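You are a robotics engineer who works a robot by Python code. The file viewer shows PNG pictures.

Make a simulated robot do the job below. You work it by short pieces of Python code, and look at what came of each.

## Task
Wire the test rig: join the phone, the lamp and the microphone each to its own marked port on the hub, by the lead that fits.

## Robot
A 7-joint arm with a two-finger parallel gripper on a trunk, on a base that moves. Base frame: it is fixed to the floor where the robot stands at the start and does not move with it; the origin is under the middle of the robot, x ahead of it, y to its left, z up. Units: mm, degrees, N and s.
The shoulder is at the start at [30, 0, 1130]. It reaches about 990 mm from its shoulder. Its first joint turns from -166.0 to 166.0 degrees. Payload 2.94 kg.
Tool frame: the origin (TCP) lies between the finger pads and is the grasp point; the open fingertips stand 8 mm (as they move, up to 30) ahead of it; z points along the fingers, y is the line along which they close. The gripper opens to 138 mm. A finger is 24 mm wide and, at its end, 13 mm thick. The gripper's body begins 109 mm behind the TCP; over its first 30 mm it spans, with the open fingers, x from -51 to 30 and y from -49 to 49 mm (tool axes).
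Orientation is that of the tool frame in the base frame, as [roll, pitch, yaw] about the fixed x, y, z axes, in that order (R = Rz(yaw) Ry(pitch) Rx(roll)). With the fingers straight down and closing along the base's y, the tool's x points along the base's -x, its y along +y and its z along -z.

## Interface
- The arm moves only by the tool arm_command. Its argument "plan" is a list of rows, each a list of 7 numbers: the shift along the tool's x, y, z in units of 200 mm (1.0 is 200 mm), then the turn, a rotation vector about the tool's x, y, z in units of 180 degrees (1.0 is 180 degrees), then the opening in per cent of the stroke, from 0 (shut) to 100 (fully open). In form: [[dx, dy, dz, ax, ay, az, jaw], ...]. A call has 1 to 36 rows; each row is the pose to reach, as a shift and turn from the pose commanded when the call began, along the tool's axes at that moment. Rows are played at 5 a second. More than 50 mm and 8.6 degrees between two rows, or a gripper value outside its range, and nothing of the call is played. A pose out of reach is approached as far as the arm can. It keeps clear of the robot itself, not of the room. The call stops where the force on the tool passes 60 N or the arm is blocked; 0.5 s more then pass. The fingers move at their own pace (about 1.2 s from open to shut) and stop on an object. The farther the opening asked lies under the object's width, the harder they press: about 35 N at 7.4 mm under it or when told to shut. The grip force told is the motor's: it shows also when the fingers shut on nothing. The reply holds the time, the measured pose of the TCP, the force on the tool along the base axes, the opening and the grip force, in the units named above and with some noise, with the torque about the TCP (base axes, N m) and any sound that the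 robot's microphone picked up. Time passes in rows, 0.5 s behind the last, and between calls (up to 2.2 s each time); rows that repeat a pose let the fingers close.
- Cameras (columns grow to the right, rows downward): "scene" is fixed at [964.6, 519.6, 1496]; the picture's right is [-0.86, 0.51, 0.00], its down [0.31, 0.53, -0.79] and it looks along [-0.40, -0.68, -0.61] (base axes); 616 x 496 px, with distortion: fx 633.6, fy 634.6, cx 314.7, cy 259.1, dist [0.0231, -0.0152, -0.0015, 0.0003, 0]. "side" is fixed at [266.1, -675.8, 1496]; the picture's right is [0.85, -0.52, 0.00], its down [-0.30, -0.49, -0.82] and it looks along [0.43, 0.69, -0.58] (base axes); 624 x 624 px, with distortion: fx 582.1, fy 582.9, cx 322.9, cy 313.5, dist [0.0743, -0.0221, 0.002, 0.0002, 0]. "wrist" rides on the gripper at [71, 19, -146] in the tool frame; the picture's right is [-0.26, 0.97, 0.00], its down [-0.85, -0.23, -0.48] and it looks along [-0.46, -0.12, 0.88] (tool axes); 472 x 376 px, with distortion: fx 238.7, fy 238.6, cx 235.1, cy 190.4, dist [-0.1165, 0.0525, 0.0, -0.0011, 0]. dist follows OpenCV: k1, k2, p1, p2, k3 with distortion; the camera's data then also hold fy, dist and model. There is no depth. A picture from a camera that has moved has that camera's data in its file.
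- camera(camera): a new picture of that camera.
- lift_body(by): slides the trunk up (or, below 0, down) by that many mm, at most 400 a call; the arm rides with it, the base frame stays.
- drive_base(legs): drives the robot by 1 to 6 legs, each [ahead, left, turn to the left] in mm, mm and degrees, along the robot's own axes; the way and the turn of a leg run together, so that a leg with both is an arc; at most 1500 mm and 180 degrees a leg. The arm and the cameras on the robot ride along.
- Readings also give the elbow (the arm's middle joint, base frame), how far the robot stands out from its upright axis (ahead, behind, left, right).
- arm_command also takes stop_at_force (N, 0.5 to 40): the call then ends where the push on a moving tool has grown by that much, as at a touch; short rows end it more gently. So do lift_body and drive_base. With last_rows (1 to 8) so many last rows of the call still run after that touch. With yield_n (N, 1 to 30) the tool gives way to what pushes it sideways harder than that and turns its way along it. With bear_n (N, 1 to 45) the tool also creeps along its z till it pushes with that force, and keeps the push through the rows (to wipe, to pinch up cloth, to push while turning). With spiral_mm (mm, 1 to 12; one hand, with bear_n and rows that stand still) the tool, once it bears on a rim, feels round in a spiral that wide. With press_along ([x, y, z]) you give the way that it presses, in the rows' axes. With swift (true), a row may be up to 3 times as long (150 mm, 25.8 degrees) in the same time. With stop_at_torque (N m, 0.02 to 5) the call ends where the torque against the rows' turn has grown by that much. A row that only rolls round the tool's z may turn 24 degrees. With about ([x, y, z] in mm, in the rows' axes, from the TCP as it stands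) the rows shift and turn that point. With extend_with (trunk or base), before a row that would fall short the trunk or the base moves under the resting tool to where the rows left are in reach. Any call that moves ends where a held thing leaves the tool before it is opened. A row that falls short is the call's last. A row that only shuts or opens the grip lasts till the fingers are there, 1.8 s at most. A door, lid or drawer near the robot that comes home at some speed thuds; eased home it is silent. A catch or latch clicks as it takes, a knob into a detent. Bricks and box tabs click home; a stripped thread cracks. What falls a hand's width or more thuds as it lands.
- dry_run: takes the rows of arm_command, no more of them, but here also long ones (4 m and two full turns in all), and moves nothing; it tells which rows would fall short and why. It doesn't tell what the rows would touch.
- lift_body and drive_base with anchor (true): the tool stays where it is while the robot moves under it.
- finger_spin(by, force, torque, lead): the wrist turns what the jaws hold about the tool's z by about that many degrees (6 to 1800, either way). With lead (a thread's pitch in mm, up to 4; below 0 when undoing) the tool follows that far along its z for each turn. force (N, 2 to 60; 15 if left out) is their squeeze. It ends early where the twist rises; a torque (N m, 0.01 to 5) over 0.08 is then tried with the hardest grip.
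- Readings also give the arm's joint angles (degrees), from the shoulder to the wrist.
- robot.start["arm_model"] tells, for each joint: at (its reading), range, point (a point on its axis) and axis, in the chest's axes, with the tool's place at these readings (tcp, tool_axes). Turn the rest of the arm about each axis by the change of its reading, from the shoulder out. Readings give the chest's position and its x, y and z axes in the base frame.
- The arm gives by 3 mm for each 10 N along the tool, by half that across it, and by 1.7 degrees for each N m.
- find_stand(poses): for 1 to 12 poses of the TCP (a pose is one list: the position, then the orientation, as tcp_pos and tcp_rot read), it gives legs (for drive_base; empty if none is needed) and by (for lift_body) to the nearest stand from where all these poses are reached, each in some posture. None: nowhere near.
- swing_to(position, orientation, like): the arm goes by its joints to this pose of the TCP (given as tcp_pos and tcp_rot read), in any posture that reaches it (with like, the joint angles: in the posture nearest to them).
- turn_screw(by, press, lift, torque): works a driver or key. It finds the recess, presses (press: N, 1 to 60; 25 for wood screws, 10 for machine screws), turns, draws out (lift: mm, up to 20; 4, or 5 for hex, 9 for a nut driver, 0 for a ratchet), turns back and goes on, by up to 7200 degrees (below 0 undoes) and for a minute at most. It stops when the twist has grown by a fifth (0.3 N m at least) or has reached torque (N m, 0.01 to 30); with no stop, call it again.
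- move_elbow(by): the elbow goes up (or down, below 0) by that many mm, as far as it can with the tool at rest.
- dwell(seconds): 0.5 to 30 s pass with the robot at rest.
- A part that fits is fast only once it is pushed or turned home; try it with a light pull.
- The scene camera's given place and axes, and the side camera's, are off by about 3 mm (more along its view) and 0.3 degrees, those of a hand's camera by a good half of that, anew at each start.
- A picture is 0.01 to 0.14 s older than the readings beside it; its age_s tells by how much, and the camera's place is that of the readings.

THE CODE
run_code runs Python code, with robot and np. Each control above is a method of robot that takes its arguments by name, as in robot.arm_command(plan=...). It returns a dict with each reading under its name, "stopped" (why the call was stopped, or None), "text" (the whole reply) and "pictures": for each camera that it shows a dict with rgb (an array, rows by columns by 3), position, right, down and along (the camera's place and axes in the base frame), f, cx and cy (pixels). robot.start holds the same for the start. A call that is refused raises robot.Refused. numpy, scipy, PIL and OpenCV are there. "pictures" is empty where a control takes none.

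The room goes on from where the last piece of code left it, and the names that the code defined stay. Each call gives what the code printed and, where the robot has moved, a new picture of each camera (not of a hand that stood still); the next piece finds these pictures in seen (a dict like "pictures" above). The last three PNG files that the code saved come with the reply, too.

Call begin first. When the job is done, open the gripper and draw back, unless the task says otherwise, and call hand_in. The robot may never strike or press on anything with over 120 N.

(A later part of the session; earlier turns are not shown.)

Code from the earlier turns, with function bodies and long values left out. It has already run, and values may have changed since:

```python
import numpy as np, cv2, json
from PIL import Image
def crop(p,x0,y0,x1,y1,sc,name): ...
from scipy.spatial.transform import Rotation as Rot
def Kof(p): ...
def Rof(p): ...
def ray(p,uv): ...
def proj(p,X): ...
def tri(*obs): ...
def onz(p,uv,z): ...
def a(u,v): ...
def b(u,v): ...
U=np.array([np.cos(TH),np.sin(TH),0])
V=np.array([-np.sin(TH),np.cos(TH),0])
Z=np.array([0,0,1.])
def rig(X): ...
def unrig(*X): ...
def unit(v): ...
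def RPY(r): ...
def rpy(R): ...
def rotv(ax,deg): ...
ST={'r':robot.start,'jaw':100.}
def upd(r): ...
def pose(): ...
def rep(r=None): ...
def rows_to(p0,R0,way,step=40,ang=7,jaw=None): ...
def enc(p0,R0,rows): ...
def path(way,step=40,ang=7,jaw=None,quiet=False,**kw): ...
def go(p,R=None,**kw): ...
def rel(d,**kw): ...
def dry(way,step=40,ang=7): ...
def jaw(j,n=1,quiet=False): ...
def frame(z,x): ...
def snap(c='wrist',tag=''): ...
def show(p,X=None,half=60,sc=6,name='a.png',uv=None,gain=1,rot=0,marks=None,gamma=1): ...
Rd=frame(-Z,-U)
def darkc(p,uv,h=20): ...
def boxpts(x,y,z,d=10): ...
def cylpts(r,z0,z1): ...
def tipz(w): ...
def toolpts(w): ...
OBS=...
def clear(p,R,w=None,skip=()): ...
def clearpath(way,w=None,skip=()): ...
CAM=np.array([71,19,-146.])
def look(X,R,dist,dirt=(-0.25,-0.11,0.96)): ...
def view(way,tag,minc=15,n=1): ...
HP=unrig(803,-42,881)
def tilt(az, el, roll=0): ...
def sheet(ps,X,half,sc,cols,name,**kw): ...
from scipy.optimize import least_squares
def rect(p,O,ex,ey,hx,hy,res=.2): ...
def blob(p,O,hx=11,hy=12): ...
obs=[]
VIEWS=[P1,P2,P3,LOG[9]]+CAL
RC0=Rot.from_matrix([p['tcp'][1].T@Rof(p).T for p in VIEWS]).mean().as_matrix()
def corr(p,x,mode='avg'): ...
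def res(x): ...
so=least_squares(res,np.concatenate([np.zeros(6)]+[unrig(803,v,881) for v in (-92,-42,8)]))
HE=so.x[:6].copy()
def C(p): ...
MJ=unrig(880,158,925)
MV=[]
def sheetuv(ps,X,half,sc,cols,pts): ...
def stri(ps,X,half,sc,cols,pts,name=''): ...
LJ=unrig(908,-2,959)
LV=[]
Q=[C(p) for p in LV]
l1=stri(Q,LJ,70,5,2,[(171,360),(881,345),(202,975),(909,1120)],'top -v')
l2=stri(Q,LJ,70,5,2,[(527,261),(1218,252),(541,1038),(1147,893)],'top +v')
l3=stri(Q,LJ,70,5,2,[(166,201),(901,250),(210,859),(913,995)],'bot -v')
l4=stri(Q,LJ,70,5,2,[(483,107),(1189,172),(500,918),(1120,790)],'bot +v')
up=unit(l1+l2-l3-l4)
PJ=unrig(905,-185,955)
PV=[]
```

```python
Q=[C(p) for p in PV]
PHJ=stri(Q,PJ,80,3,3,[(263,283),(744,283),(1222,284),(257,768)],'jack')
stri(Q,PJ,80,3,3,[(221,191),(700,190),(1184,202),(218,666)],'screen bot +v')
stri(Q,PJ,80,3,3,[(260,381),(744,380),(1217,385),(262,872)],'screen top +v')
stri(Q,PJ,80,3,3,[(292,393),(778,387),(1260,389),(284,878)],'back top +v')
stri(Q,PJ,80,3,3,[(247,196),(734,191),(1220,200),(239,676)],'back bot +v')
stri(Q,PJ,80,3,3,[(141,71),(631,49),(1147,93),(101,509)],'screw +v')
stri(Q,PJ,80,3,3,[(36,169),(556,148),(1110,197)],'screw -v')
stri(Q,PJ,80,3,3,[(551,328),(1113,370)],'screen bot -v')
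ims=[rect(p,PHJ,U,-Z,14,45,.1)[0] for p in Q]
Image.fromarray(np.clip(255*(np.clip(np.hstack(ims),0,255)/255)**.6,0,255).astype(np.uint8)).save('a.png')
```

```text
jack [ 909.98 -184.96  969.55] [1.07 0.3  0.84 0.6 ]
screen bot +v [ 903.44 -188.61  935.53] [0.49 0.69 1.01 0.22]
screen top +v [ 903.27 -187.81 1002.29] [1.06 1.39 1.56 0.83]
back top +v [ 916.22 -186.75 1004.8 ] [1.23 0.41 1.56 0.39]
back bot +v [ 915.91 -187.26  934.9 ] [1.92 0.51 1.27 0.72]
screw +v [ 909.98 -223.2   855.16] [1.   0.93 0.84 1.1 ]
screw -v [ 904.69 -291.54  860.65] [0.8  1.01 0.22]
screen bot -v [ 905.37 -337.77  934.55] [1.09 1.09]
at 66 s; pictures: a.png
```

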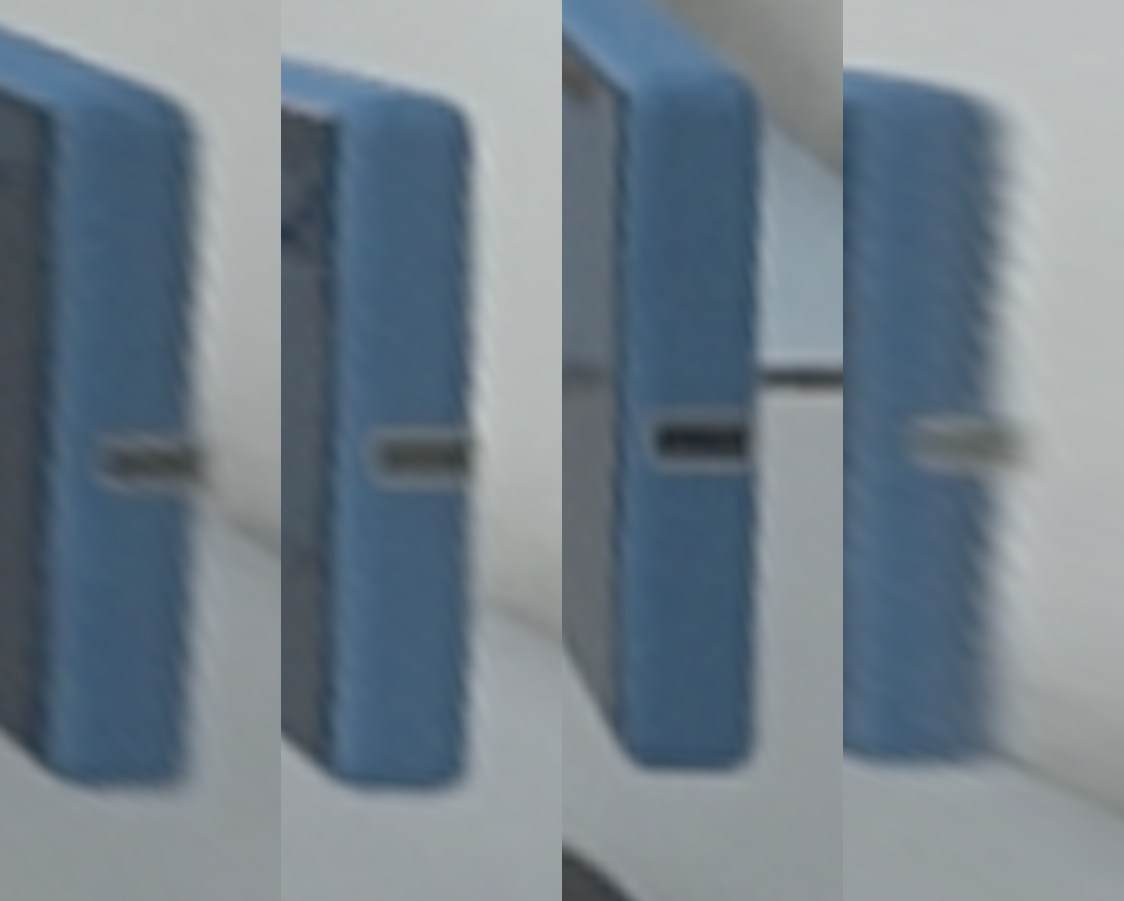

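```python
OBS['phone']=((902,922),(-339,-185),(925,1015));OBS['phstand']=((880,940),(-315,-210),(850,930))
OBS['lamp']=((896,922),(-34,34),(850,961));OBS['lampbase']=((880,938),(-50,50),(850,858))
OBS['mic']=((876,919),(146,174),(850,938));OBS['michead']=((893,922),(146,174),(938,1006));OBS['micbase']=((868,928),(110,210),(850,858))
Rq=frame(-0.35*U+0.25*V-Z,0.8*V-0.6*U)
Rq=frame(-0.3*U+0.2*V-Z,-V*0.9+U*0.3)
way=[(unrig(750,-200,1080),Rd),(unrig(480,-380,1080),Rd),(unrig(420,-400,1050),Rq)]
print(dry(way),clearpath(way))
PR=view(way,'robot')
```

```text
every row is in reach ((58.6, 'fing', 'phone'), 0, 56)
robot 31 (58.6, 'fing', 'phone') err [0.24 1.34 1.7 ] [14.9, 48.1, -64.5, 81.4, -151.3, -91.1, -6.2]
at 74 s; pictures: scene, wrist, side
```

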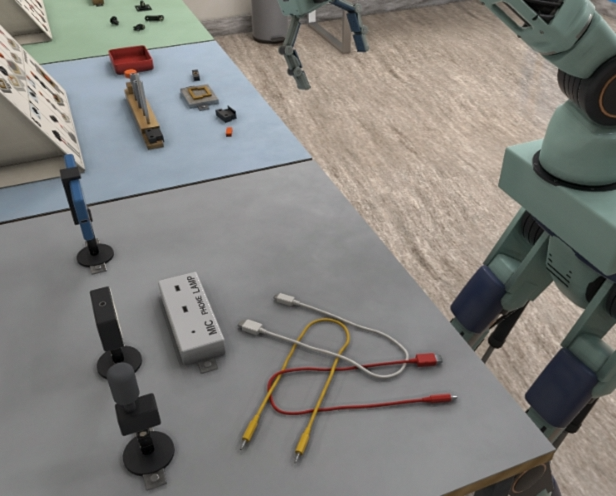

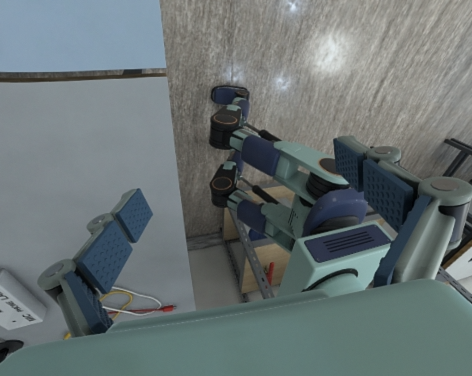

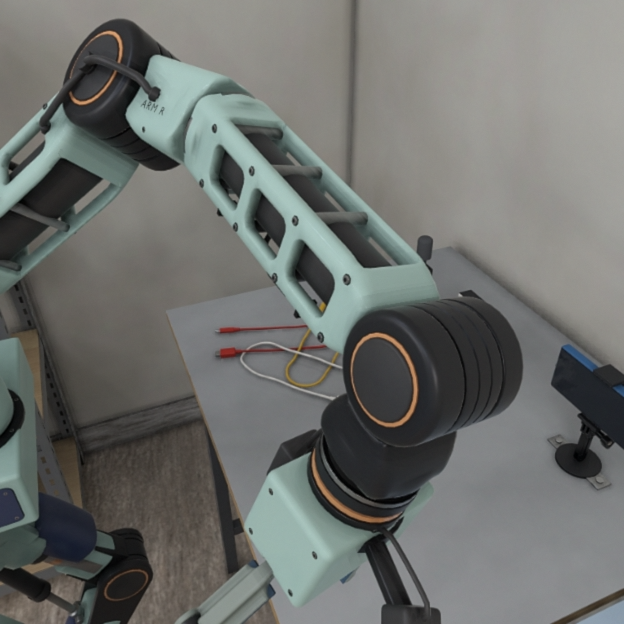

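```python
def swing(p,R,like=None):
    kw={} if like is None else {'like':[float(x) for x in like]}
    r=upd(robot.swing_to(position=[float(x) for x in p],orientation=[float(x) for x in rpy(R)],**kw));rep(r);return r
go(unrig(520,-300,1150),Rd)
swing(unrig(560,-100,1130),Rd,like=[10,10,0,100,0,70,0])
for d in (-60,60,20,-20):
    t0=ST['r']['t'];upd(robot.dwell(seconds=.5));t1=ST['r']['t'];r=upd(robot.drive_base(legs=[[d,0,0]]));print(d,round(t1-t0,2),round(r['t']-t1,2),r['stopped'],r['robot x, y, heading'],rig([*r['robot x, y, heading'][:2],0]))
print(r['text'])
```

```text
t 77.9 pos [469.7, -372.4, 1149.4] rig [ 518.54 -300.7  1149.4 ] rot [-180.0, 0.2, 171.5] F [-0.8, -0.5, 0.3] T [0.02, -0.01, -0.01] w 137.9 g 0.1 q [-15.9, 51.6, -99.7, 90.9, -128.7, -97.0, 99.4]  
t 84.0 pos [540.2, -180.1, 1129.3] rig [ 560.54 -100.23 1129.3 ] rot [-180.0, 0.2, 171.7] F [0.0, -0.7, 0.4] T [-0.02, 0.03, 0.01] w 137.9 g 0.0 q [18.7, 5.6, 6.2, 103.7, -0.6, 70.5, -12.3]  
-60 0.5 1.3 None [70.7, -17.3, -8.0] [72.46 -6.91  0.  ]
60 0.5 1.4 None [127.4, -28.2, -7.9] [130.14  -9.51   0.  ]
20 0.5 1.0 None [147.4, -30.2, -8.2] [150.22  -8.61   0.  ]
-20 0.5 1.1 None [125.3, -24.6, -8.1] [127.54  -6.25   0.  ]
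t: 90.8
tcp_pos: [541.0, -179.3, 1129.0]
tcp_rot: [179.9, 0.3, 171.8]
force: [0.1, -0.6, 0.9]
ft_torque: [0.0, 0.02, -0.01]
width: 137.9
grasp_force: 0.1
joint angles: [18.7, 5.6, 6.2, 103.8, -0.6, 70.5, -12.2]
elbow: [220.1, -59.2, 1485.8]
trunk travel left (down, up): [-350.0, 103.0]
robot x, y, heading: [125.3, -24.6, -8.1]
stands out: [482.0, 283.0, 283.0, 283.0]
chest position: [126.9, -28.3, 1130.9]
chest axes: [[0.99, -0.141, -0.0002], [0.141, 0.99, 0.0], [0.0002, 0.0, 1.0]]
at 91 s; pictures: scene, wrist, side
```

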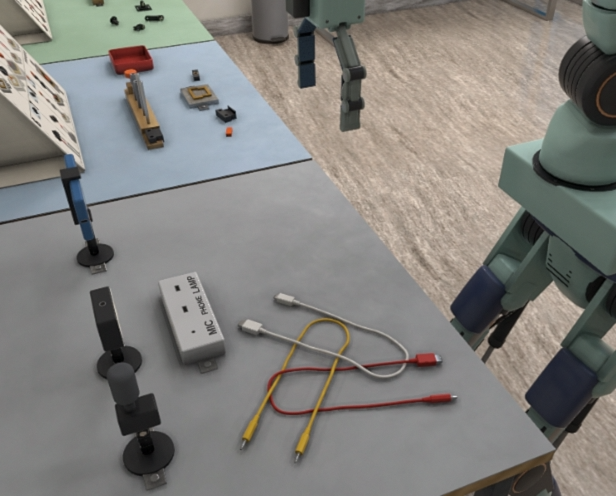

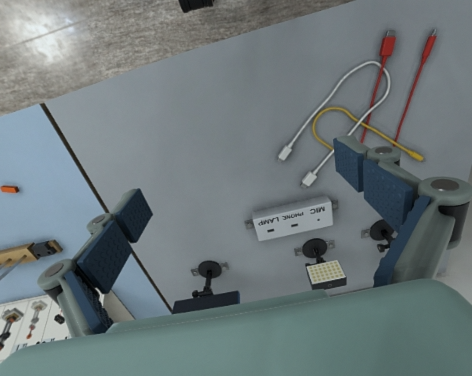

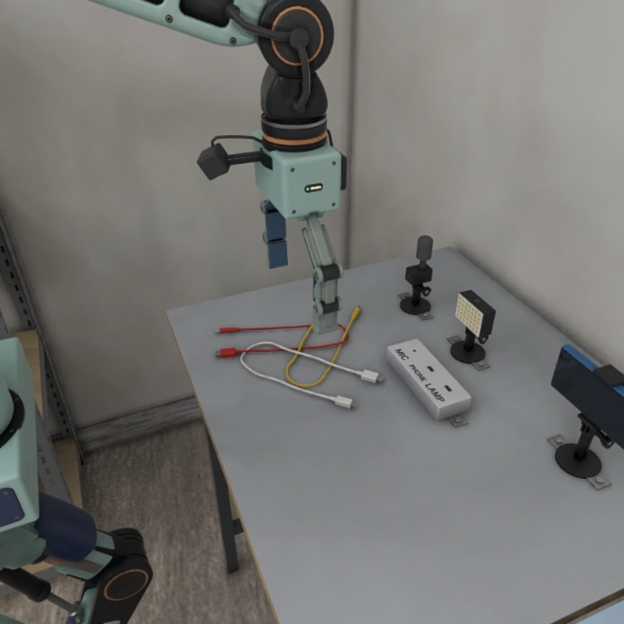

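```python
def touch(d,dist,F=3,step=1.0,**kw):
    p,R=pose();n=int(np.ceil(dist/step));assert n<=36
    rows=[(p+unit(d)*dist*(i+1)/n,R,ST['jaw']) for i in range(n)]
    return upd(robot.arm_command(plan=enc(p,R,rows),stop_at_force=F,**kw))
def settle(t=.6):
    r=upd(robot.dwell(seconds=t));return np.array(r['mean force'])
go(unrig(600,-200,900),Rd,jaw=25)
FP={}
for j in (25,13,6):
    jaw(j,3,quiet=True);FP[j]=snap(tag='fing%d'%j)
    go(unrig(600,-200,888),Rd,quiet=True)
    r=touch(-Z,20,3);f=settle();print(j,ST['r']['width'],r['stopped'],r['tcp_pos'],ST['r']['tcp_pos'],f,ST['r']['ft_torque'])
    if j==13: Pt=snap('wrist');Ps=snap('side')
    rel([0,0,15],quiet=True)
show(Ps,pose()[0]+[0,0,20],70,7,'a.png');show(Pt,uv=(235,200),half=110,sc=4,name='b.png')
```

```text
t 93.1 pos [562.6, -286.4, 901.5] rig [ 598.05 -202.19  901.5 ] rot [179.9, 0.1, 172.0] F [-0.3, -0.6, -0.4] T [0.0, -0.01, 0.01] w 34.4 g 0.0 q [25.5, 32.9, 2.0, 106.1, -1.5, 41.1, -22.7]  
25 34.4 stopped in row 10: the force on the tool changed by as much as was asked; the commanded pose now lies on the row's line, as far along as the tool got [566.9, -282.5, 879.9] [566.9, -282.5, 880.0] [0.05 0.02 0.33] [-0.01, 0.0, 0.01]
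13 17.4 stopped in row 12: the force on the tool changed by as much as was asked; the commanded pose now lies on the row's line, as far along as the tool got [565.5, -286.4, 878.9] [565.5, -286.4, 878.9] [0.34 0.17 0.2 ] [0.03, -0.01, -0.01]
6 9.1 stopped in row 13: the force on the tool changed by as much as was asked; the commanded pose now lies on the row's line, as far along as the tool got [565.3, -284.7, 878.0] [565.3, -284.7, 878.0] [ 0.27 -0.15  0.46] [0.02, -0.01, 0.0]
a.png origin 293 395 scale 7
b.png origin 125 90 scale 4
at 110 s; pictures: scene, wrist, side, a.png, b.png
```

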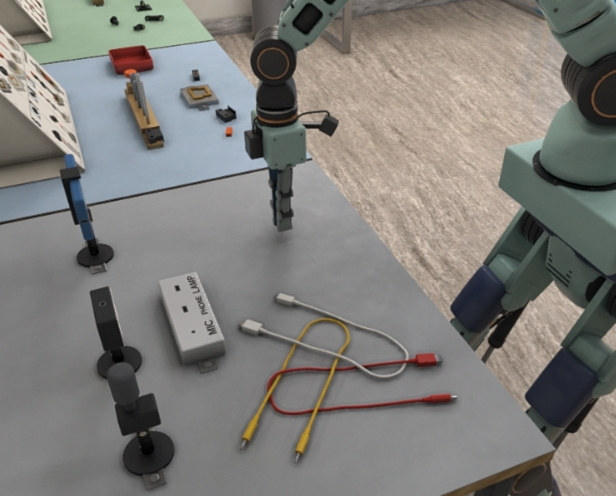

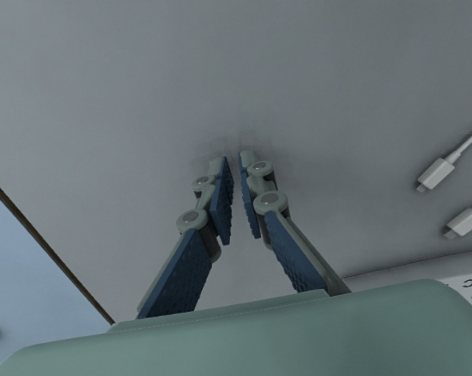

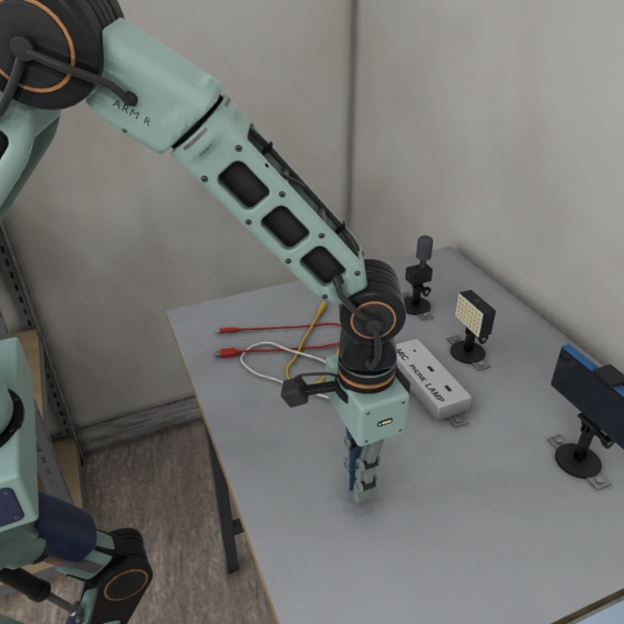

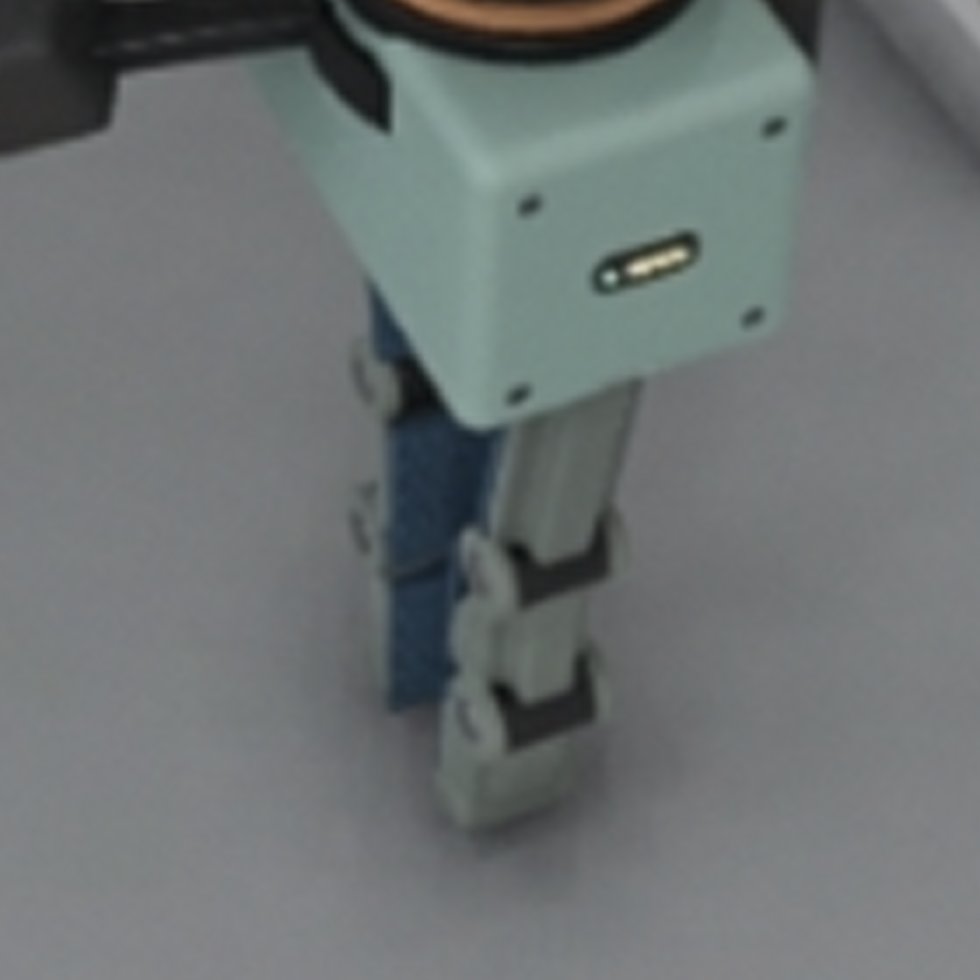

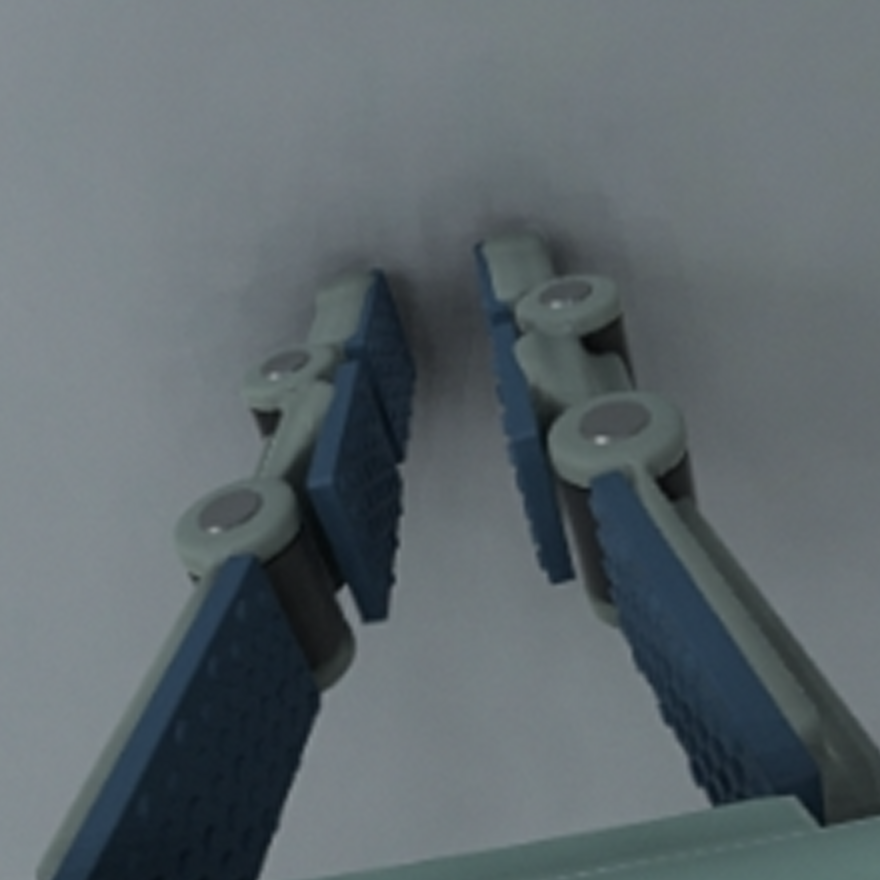

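```python
def tipz(w): return float(np.interp(w,[0,9,17,34,60,138],[28,28.4,29,29.9,29.9,8]))
R=tilt(0,20);go(unrig(700,-120,960),R,jaw=50);go(look(HP,R,240),R)
PORT={'lamp':unrig(806.4,-90.9,880),'phone':unrig(806.2,-41,880),'mic':unrig(805.9,9,880)}
for i in range(8):
    sg=1 if i%2==0 else -1
    robot.arm_command(plan=[[0,sg*10/200,0,0,0,0,50]]);upd(robot.dwell(seconds=.6));p=snap()
    c=blob(p,PORT['phone']);print(i,rig(pose()[0]),ST['r']['tcp_rot'],rig(p['position']),proj(p,c)[0],ST['r']['joint angles'])
```

```text
t 111.2 pos [675.5, -219.5, 959.9] rig [ 700.11 -119.69  959.9 ] rot [179.9, 19.9, 171.6] F [-0.5, -0.3, -0.3] T [-0.02, 0.0, 0.02] w 69.4 g 0.0 q [19.9, 26.4, 6.9, 108.5, 4.0, 26.1, -17.2]  
t 112.3 pos [770.2, -147.5, 962.7] rig [783.43 -34.77 962.7 ] rot [180.0, 20.2, 171.7] F [-0.1, -0.5, -0.8] T [0.0, -0.04, -0.02] w 69.4 g 0.0 q [4.4, 34.9, 1.9, 92.8, -0.4, 32.2, -2.5]  
0 [784.04 -26.5  963.  ] [179.9, 20.3, 171.6] [ 667.77   -6.77 1074.7 ] [218.74 141.09] [3.3, 34.8, 1.7, 93.1, -0.5, 31.9, -1.5]
1 [784.32 -35.35 963.3 ] [179.9, 20.3, 171.6] [ 666.28  -17.3  1075.6 ] [228.09 138.21] [4.7, 34.9, 2.1, 92.9, -0.2, 32.0, -2.7]
2 [784.63 -26.41 963.7 ] [179.9, 20.3, 171.6] [ 666.81   -6.41 1074.7 ] [219.03 141.25] [3.4, 34.9, 1.8, 93.1, -0.5, 31.8, -1.5]
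3 [783.75 -34.93 963.  ] [179.9, 20.3, 171.6] [ 665.85  -16.45 1074.1 ] [227.75 138.99] [4.6, 34.9, 2.1, 93.0, -0.2, 31.9, -2.7]
4 [784.36 -25.94 963.1 ] [179.9, 20.3, 171.6] [ 665.61   -6.48 1075.9 ] [218.11 141.17] [3.3, 34.9, 1.7, 93.0, -0.5, 31.9, -1.4]
5 [783.37 -35.08 963.5 ] [179.9, 20.3, 171.6] [ 665.89  -15.34 1075.5 ] [227.64 138.17] [4.6, 34.9, 2.1, 92.9, -0.2, 32.0, -2.7]
6 [783.67 -26.05 963.7 ] [179.9, 20.3, 171.6] [ 666.61   -5.02 1075.4 ] [218.4  141.41] [3.3, 34.7, 1.7, 93.2, -0.5, 31.9, -1.4]
7 [782.27 -35.14 963.9 ] [179.9, 20.3, 171.6] [ 666.44  -16.37 1076.1 ] [227.92 139.14] [4.6, 34.7, 2.1, 93.2, -0.2, 31.9, -2.7]
at 122 s; pictures: scene, wrist, side
```

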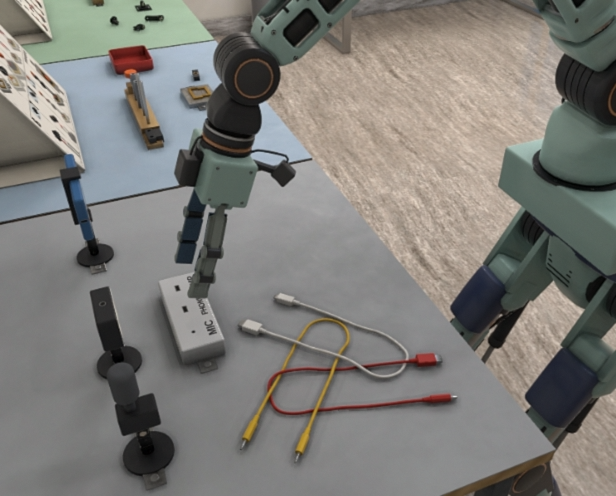

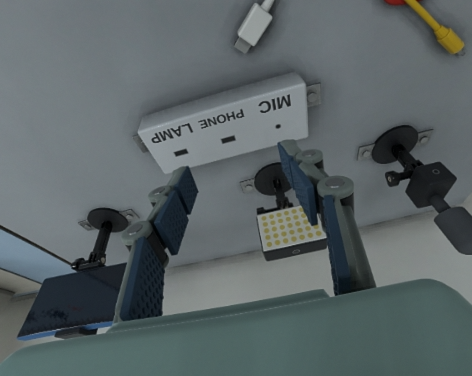

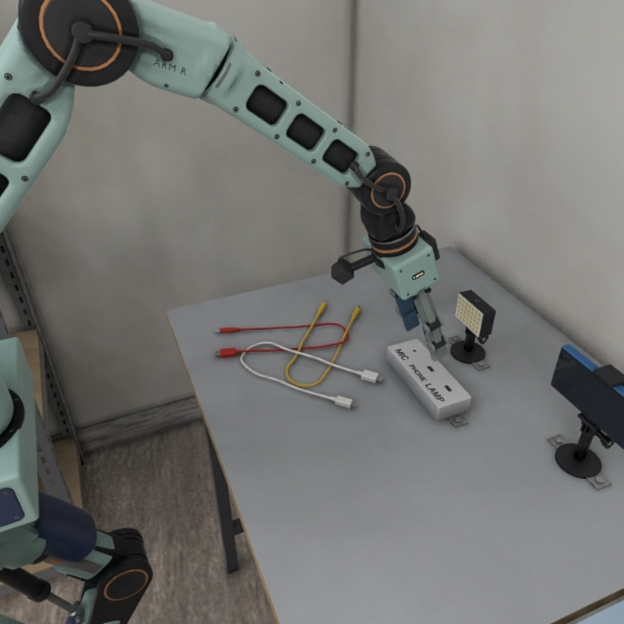

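```python
ST['est']=None
def est():
    p,R=pose()
    if ST['est'] is None: return p,R
    pc,Rc=ST['est']
    if np.linalg.norm(pc-p)>5: return p,R
    return pc+.4*(p-pc),Rc@Rot.from_rotvec(.5*Rot.from_matrix(Rc.T@R).as_rotvec()).as_matrix()
def path(way,step=40,ang=7,jaw=None,quiet=False,base=None,**kw):
    if jaw is not None: ST['jaw']=float(jaw)
    p0,R0=base or est();rows=rows_to(p0,R0,way,step,ang)
    while rows:
        ch=rows[:36];rows=rows[36:]
        r=upd(robot.arm_command(plan=enc(p0,R0,ch),**kw))
        if r['stopped']: ST['est']=None;break
        p0,R0=ch[-1][:2];ST['est']=(p0,R0)
    if not quiet or (r['stopped'] and not kw): rep(r)
    for l in r['text'].split('\n'):
        if not l.split(':')[0] in KNOWN: print('   >>',l)
    return r
KNOWN={'t','tcp_pos','tcp_rot','force','mean force','ft_torque','width','grasp_force','joint angles','elbow','trunk travel left (down, up)','robot x, y, heading','stands out','chest position','chest axes'}
def go(p,R=None,**kw): return path([(p,est()[1] if R is None else R)],**kw)
def rel(d,**kw):
    p,R=est(); return path([(p+np.array(d,float),R)],**kw)
def ortho(p,c,hu,hv,res,z=854):
    # picture as the robot sees the table: +u up, +v to the left
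    return np.clip(rect(p,unrig(c[0],c[1],z),-V,-U,hv,hu,res)[0],0,255).astype(np.uint8)
def grid(im,c,hu,hv,res,d=10):
    im=im.copy()
    for u in np.arange(np.ceil((c[0]-hu)/d)*d,c[0]+hu,d):
        y=int(round((c[0]+hu-u)/res));cv2.line(im,(0,y),(8,y),(0,255,0),1);cv2.putText(im,'%d'%u,(10,y+4),0,.35,(0,255,0),1)
    for v in np.arange(np.ceil((c[1]-hv)/d)*d,c[1]+hv,d):
        x=int(round((c[1]+hv-v)/res));cv2.line(im,(x,0),(x,8),(0,255,0),1);cv2.putText(im,'%d'%v,(x-10,20),0,.35,(0,255,0),1)
    return im
jaw(100,3,quiet=True)
TV={}
for n,c in [('w',(685,-10)),('y',(745,190)),('x',(650,120)),('r',(530,185))]:
    R=tilt(0,-10);X=unrig(*c,854)
    TV[n]=view([(look(X,R,225 if n!='x' else 300,(0.0,-0.05,1)),R)],'top'+n)
ims=[grid(ortho(C(TV[n]),c,65,65,.2),c,65,65,.2) for n,c in [('w',(685,-10)),('y',(745,190)),('r',(530,185))]]
ims.append(grid(ortho(C(TV['x']),(650,120),130,130,.4),(650,120),130,130,.4,20))
Image.fromarray(np.vstack([np.hstack(ims[:2]),np.hstack(ims[2:])])).save('a.png')
```

```text
>> joints allow a turn about the tool's z of: [190.0, -190.0]
topw 45 (28.2, 'fing', 'hub') err [ 1.22 -1.17 -0.09] [1.4, 57.7, 1.0, 55.5, -1.1, 76.7, -0.1] 
NOT moved topy ((14.6, 'body', 'michead'), 12, 14)
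   >> joints allow a turn about the tool's z of: [180.0, -200.0]
topx 46 (35.0, 'fing', 'hub') err [ 0.98 -1.39  0.84] [-9.8, 51.3, 2.4, 55.2, 0.0, 83.2, 11.8] 
   >> joints allow a turn about the tool's z of: [190.0, -240.0]
topr 47 (59.2, 'fing', 'table') err [-1.35 -1.1  -0.19] [-17.3, 38.1, 4.0, 93.4, 1.2, 57.9, 20.2] 
Traceback (most recent call last):
  File "code18", line 40, in <module>
    ims=[grid(ortho(C(TV[n]),c,65,65,.2),c,65,65,.2) for n,c in [('w',(685,-10)),('y',(745,190)),('r',(530,185))]]
                    ~^^^^^^^
  File "code10", line 13, in C
    def C(p): return corr(p,HE)
                     ~~~~^^^^^^
  File "code10", line 3, in corr
    q=dict(p);T,R=p['tcp']
TypeError: 'NoneType' object is not iterable
at 129 s; pictures: scene, wrist, side
```

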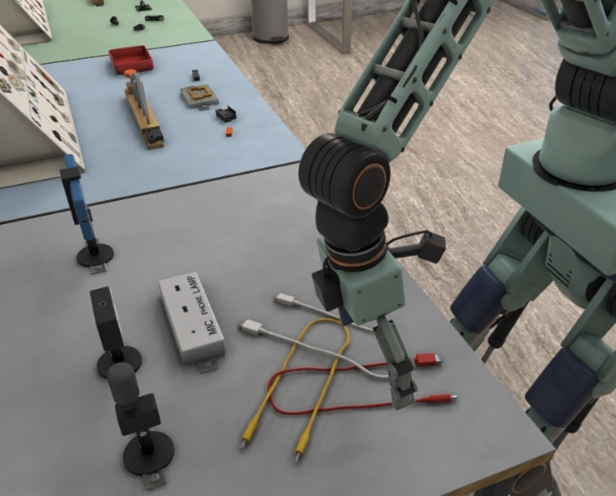

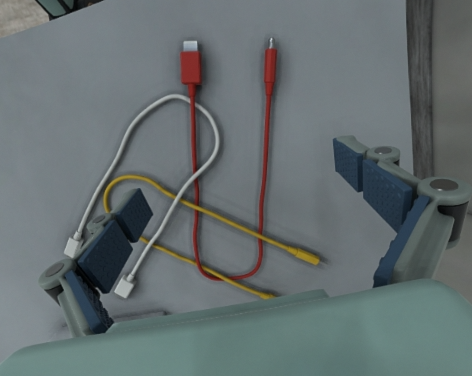

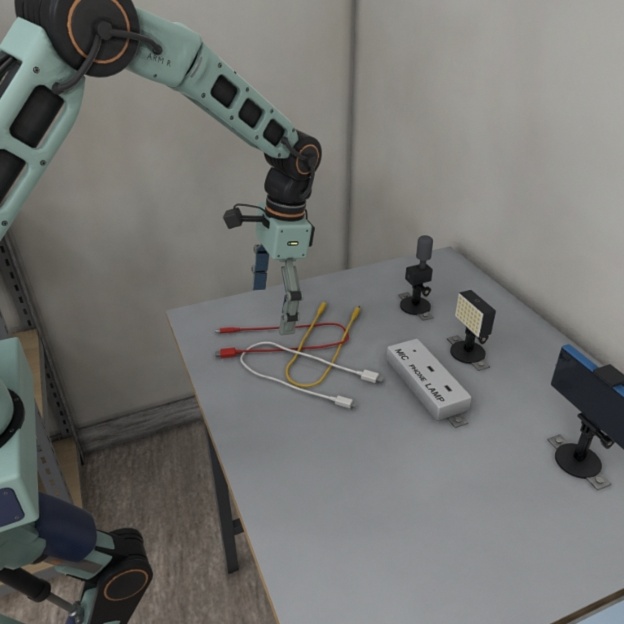

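```python
KNOWN.add("joints allow a turn about the tool's z of")
R=tilt(0,0);X=unrig(745,190,854)
TV['y']=view([(look(X,R,225,(-0.15,-0.05,1)),R)],'topy')
ims=[grid(ortho(C(TV[n]),c,65,65,.2),c,65,65,.2) for n,c in [('w',(685,-10)),('y',(745,190)),('r',(530,185))]]
ims.append(grid(ortho(C(TV['x']),(650,120),130,130,.4),(650,120),130,130,.4,20))
Image.fromarray(np.vstack([np.hstack(ims[:2]),np.hstack(ims[2:])])).save('a.png')
```

```text
topy 48 (60.0, 'fing', 'table') err [-1.46  1.38  3.66] [-16.0, 55.5, 1.9, 56.9, -1.5, 67.9, 17.7]
at 131 s; pictures: scene, wrist, side, a.png
```

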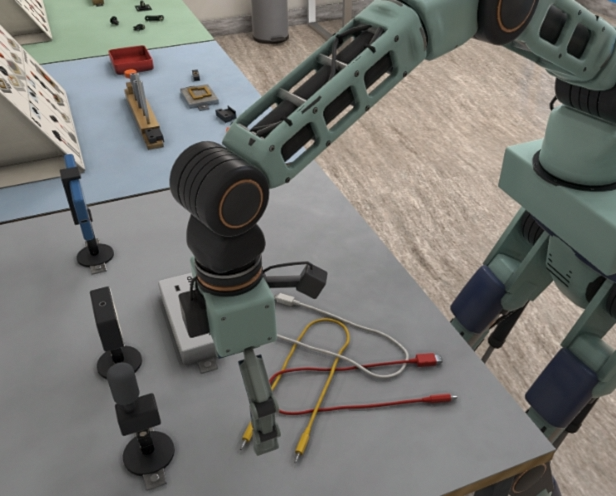

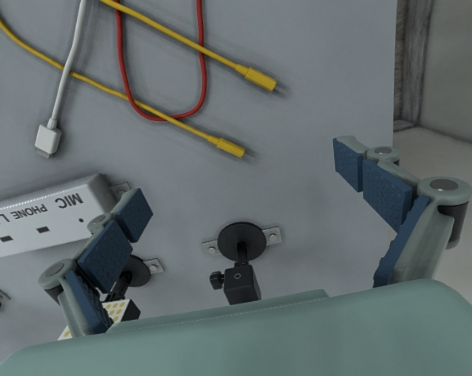

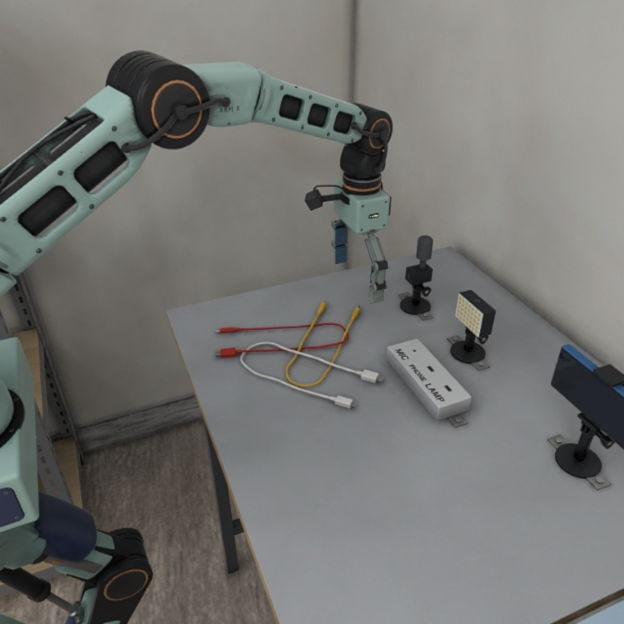

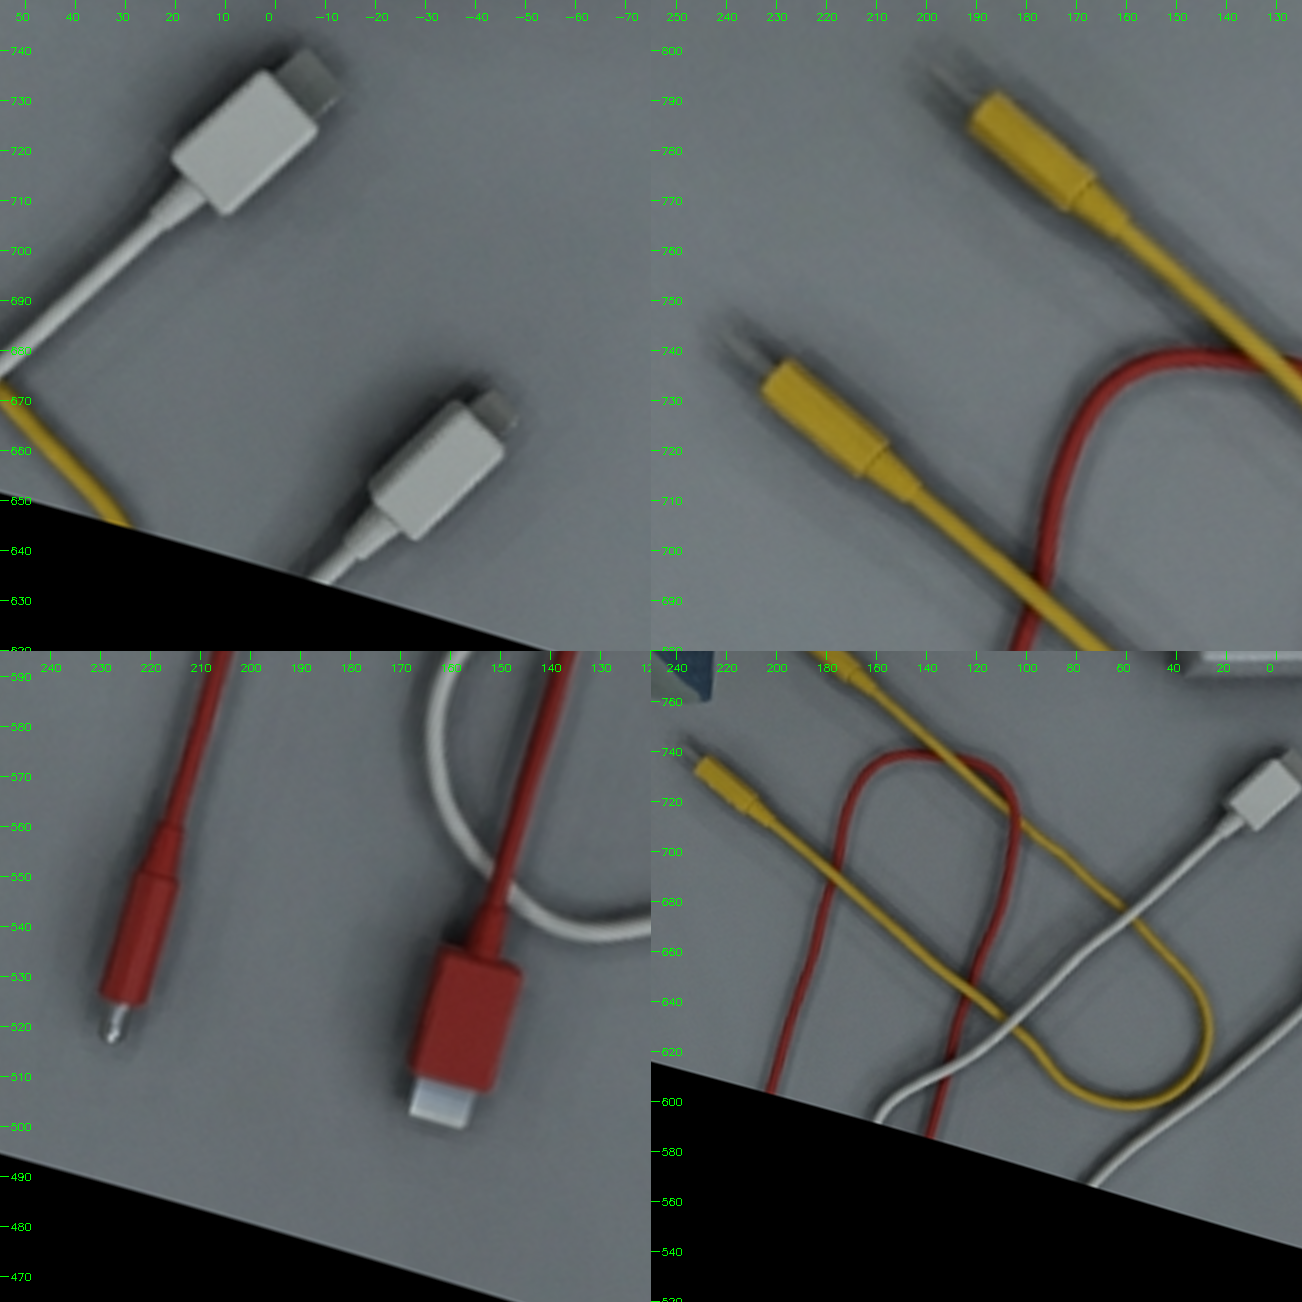

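```python
def hdir(az): return np.cos(np.radians(az))*U+np.sin(np.radians(az))*V
def tool2px(p,Pt):
    T,R=p['tcp'];return T+np.atleast_2d(Pt)@R.T
Rg=frame(-Z,hdir(172))
G=unrig(584,164.5,0)
path([(unrig(600,165,960),Rg),(G+Z*895,Rg)],jaw=10.5);settle()
p=C(snap());T,R=pose();w=ST['r']['width']
foot=[[sx*12,sy*(w/2+t),0] for sx in(1,-1) for sy in (1,-1) for t in (0,13)]
M=T+np.array(foot)@R.T;M[:,2]=852
show(p,G+Z*852,60,8,'a.png',marks=M)
pc=C(FP[13]);show(pc,uv=(232,165),half=40,sc=10,name='b.png',marks=tool2px(pc,[[sx*12,sy*8.7,29] for sx in(1,-1) for sy in (1,-1)]))
```

```text
t 133.2 pos [602.0, 77.7, 893.6] rig [584.48 163.79 893.6 ] rot [179.9, 0.1, 163.9] F [-0.1, -0.4, -0.6] T [0.02, 0.0, -0.01] w 14.8 g 0.1 q [-21.7, 31.3, 0.4, 110.8, -0.4, 37.8, 30.5]  
a.png origin 176 101 scale 8
b.png origin 192 125 scale 10
at 134 s; pictures: scene, wrist, side, a.png, b.png
```

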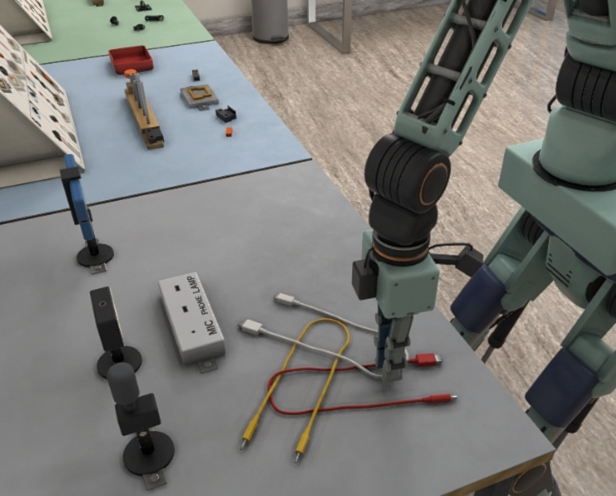

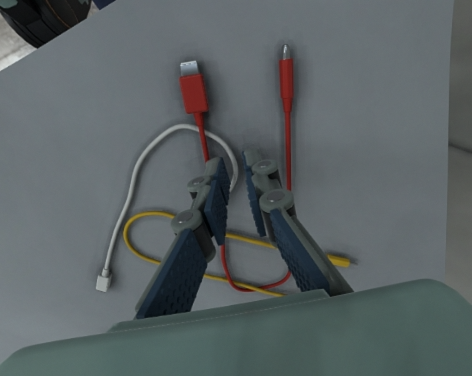

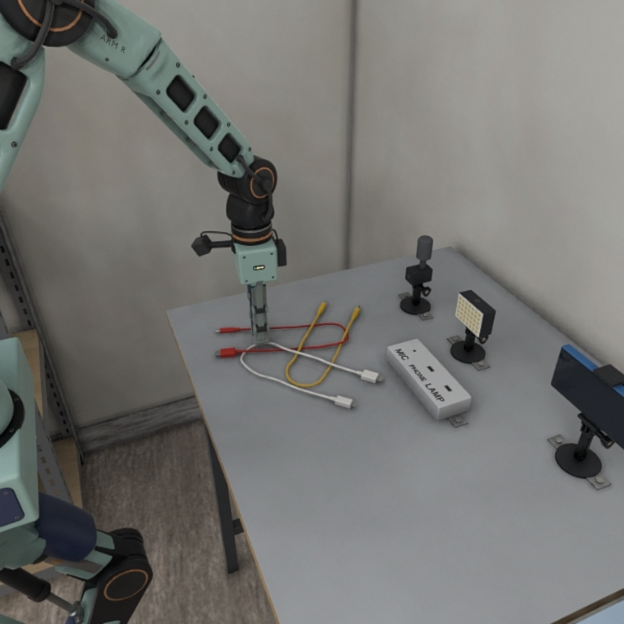

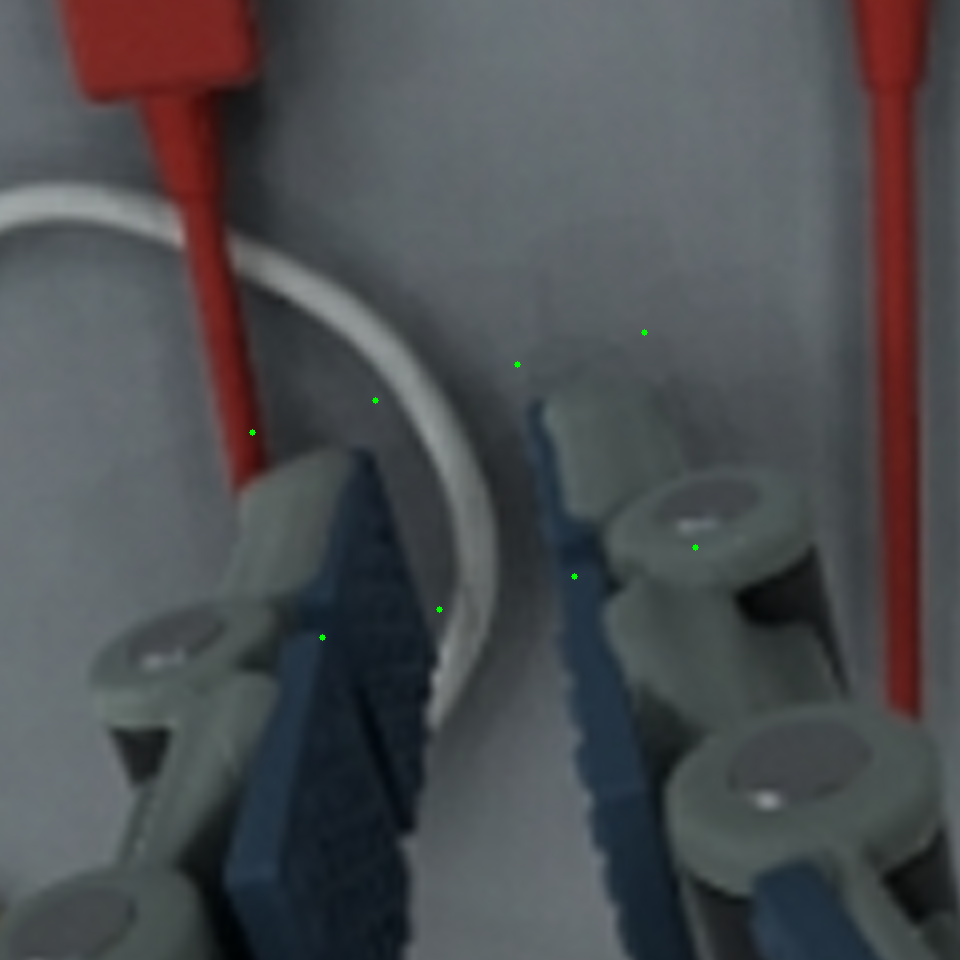

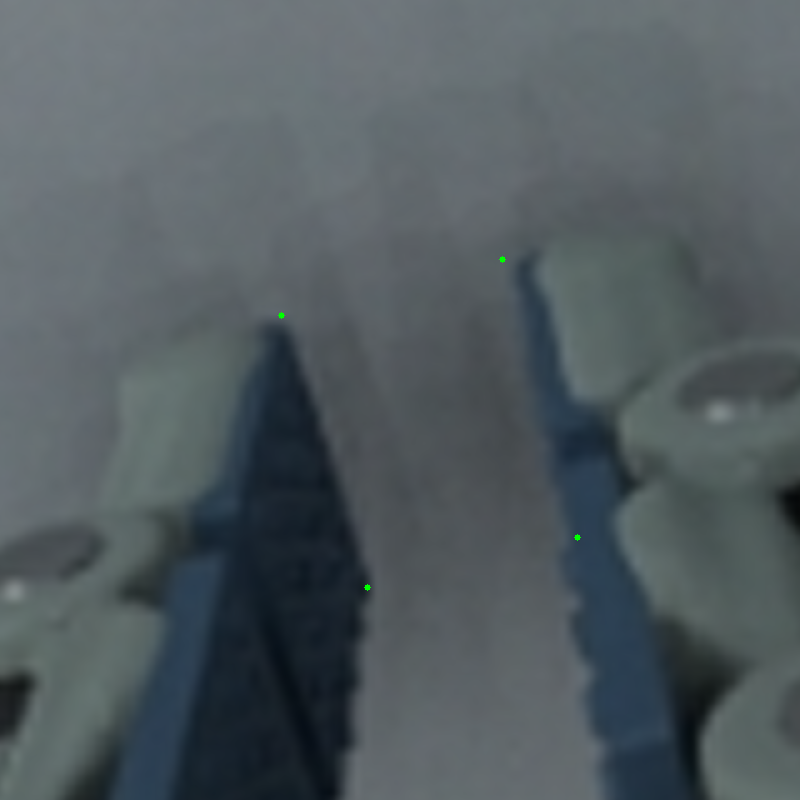

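```python
Rg=frame(-Z,hdir(167))
go(unrig(585.5,165.3,886),Rg,quiet=True)
r=touch(-Z,12,2.5);ST['est']=None;rep()
jaw(0,3);settle();rep()
rel([0,0,12]);
p=C(snap());show(p,uv=(235,150),half=110,sc=4,name='a.png')
```

```text
t 136.2 pos [604.8, 80.2, 879.7] rig [586.89 166.67 879.7 ] rot [179.9, 0.1, 158.6] F [0.0, 0.5, 0.5] T [-0.01, -0.01, 0.0] w 14.8 g 0.1 q [-22.8, 33.1, -0.8, 110.3, 0.7, 36.4, 34.8] STOP stopped in row 6: the force on the tool changed by as much as was asked; the commanded pose now lies on the row's line, as far along as the tool got
t 137.5 pos [604.8, 80.2, 879.8] rig [586.89 166.67 879.8 ] rot [179.9, 0.1, 158.6] F [0.0, -0.5, 0.6] T [0.0, 0.01, -0.01] w 0.2 g 27.2 q [-22.8, 33.1, -0.8, 110.4, 0.7, 36.4, 34.8]  
t 138.4 pos [604.8, 80.2, 879.8] rig [586.89 166.67 879.8 ] rot [179.9, 0.1, 158.6] F [0.6, -0.4, -0.1] T [0.01, 0.0, 0.0] w 0.2 g 27.9 q [-22.8, 33.1, -0.8, 110.4, 0.7, 36.4, 34.8]  
t 139.3 pos [604.3, 80.7, 891.3] rig [586.32 167.09 891.3 ] rot [179.9, 0.2, 158.6] F [-0.2, -0.4, 0.1] T [-0.01, -0.02, 0.02] w 0.2 g 27.6 q [-22.9, 31.7, -0.9, 110.2, 0.7, 37.8, 34.8]  
a.png origin 125 40 scale 4
at 139 s; pictures: scene, wrist, side, a.png
```

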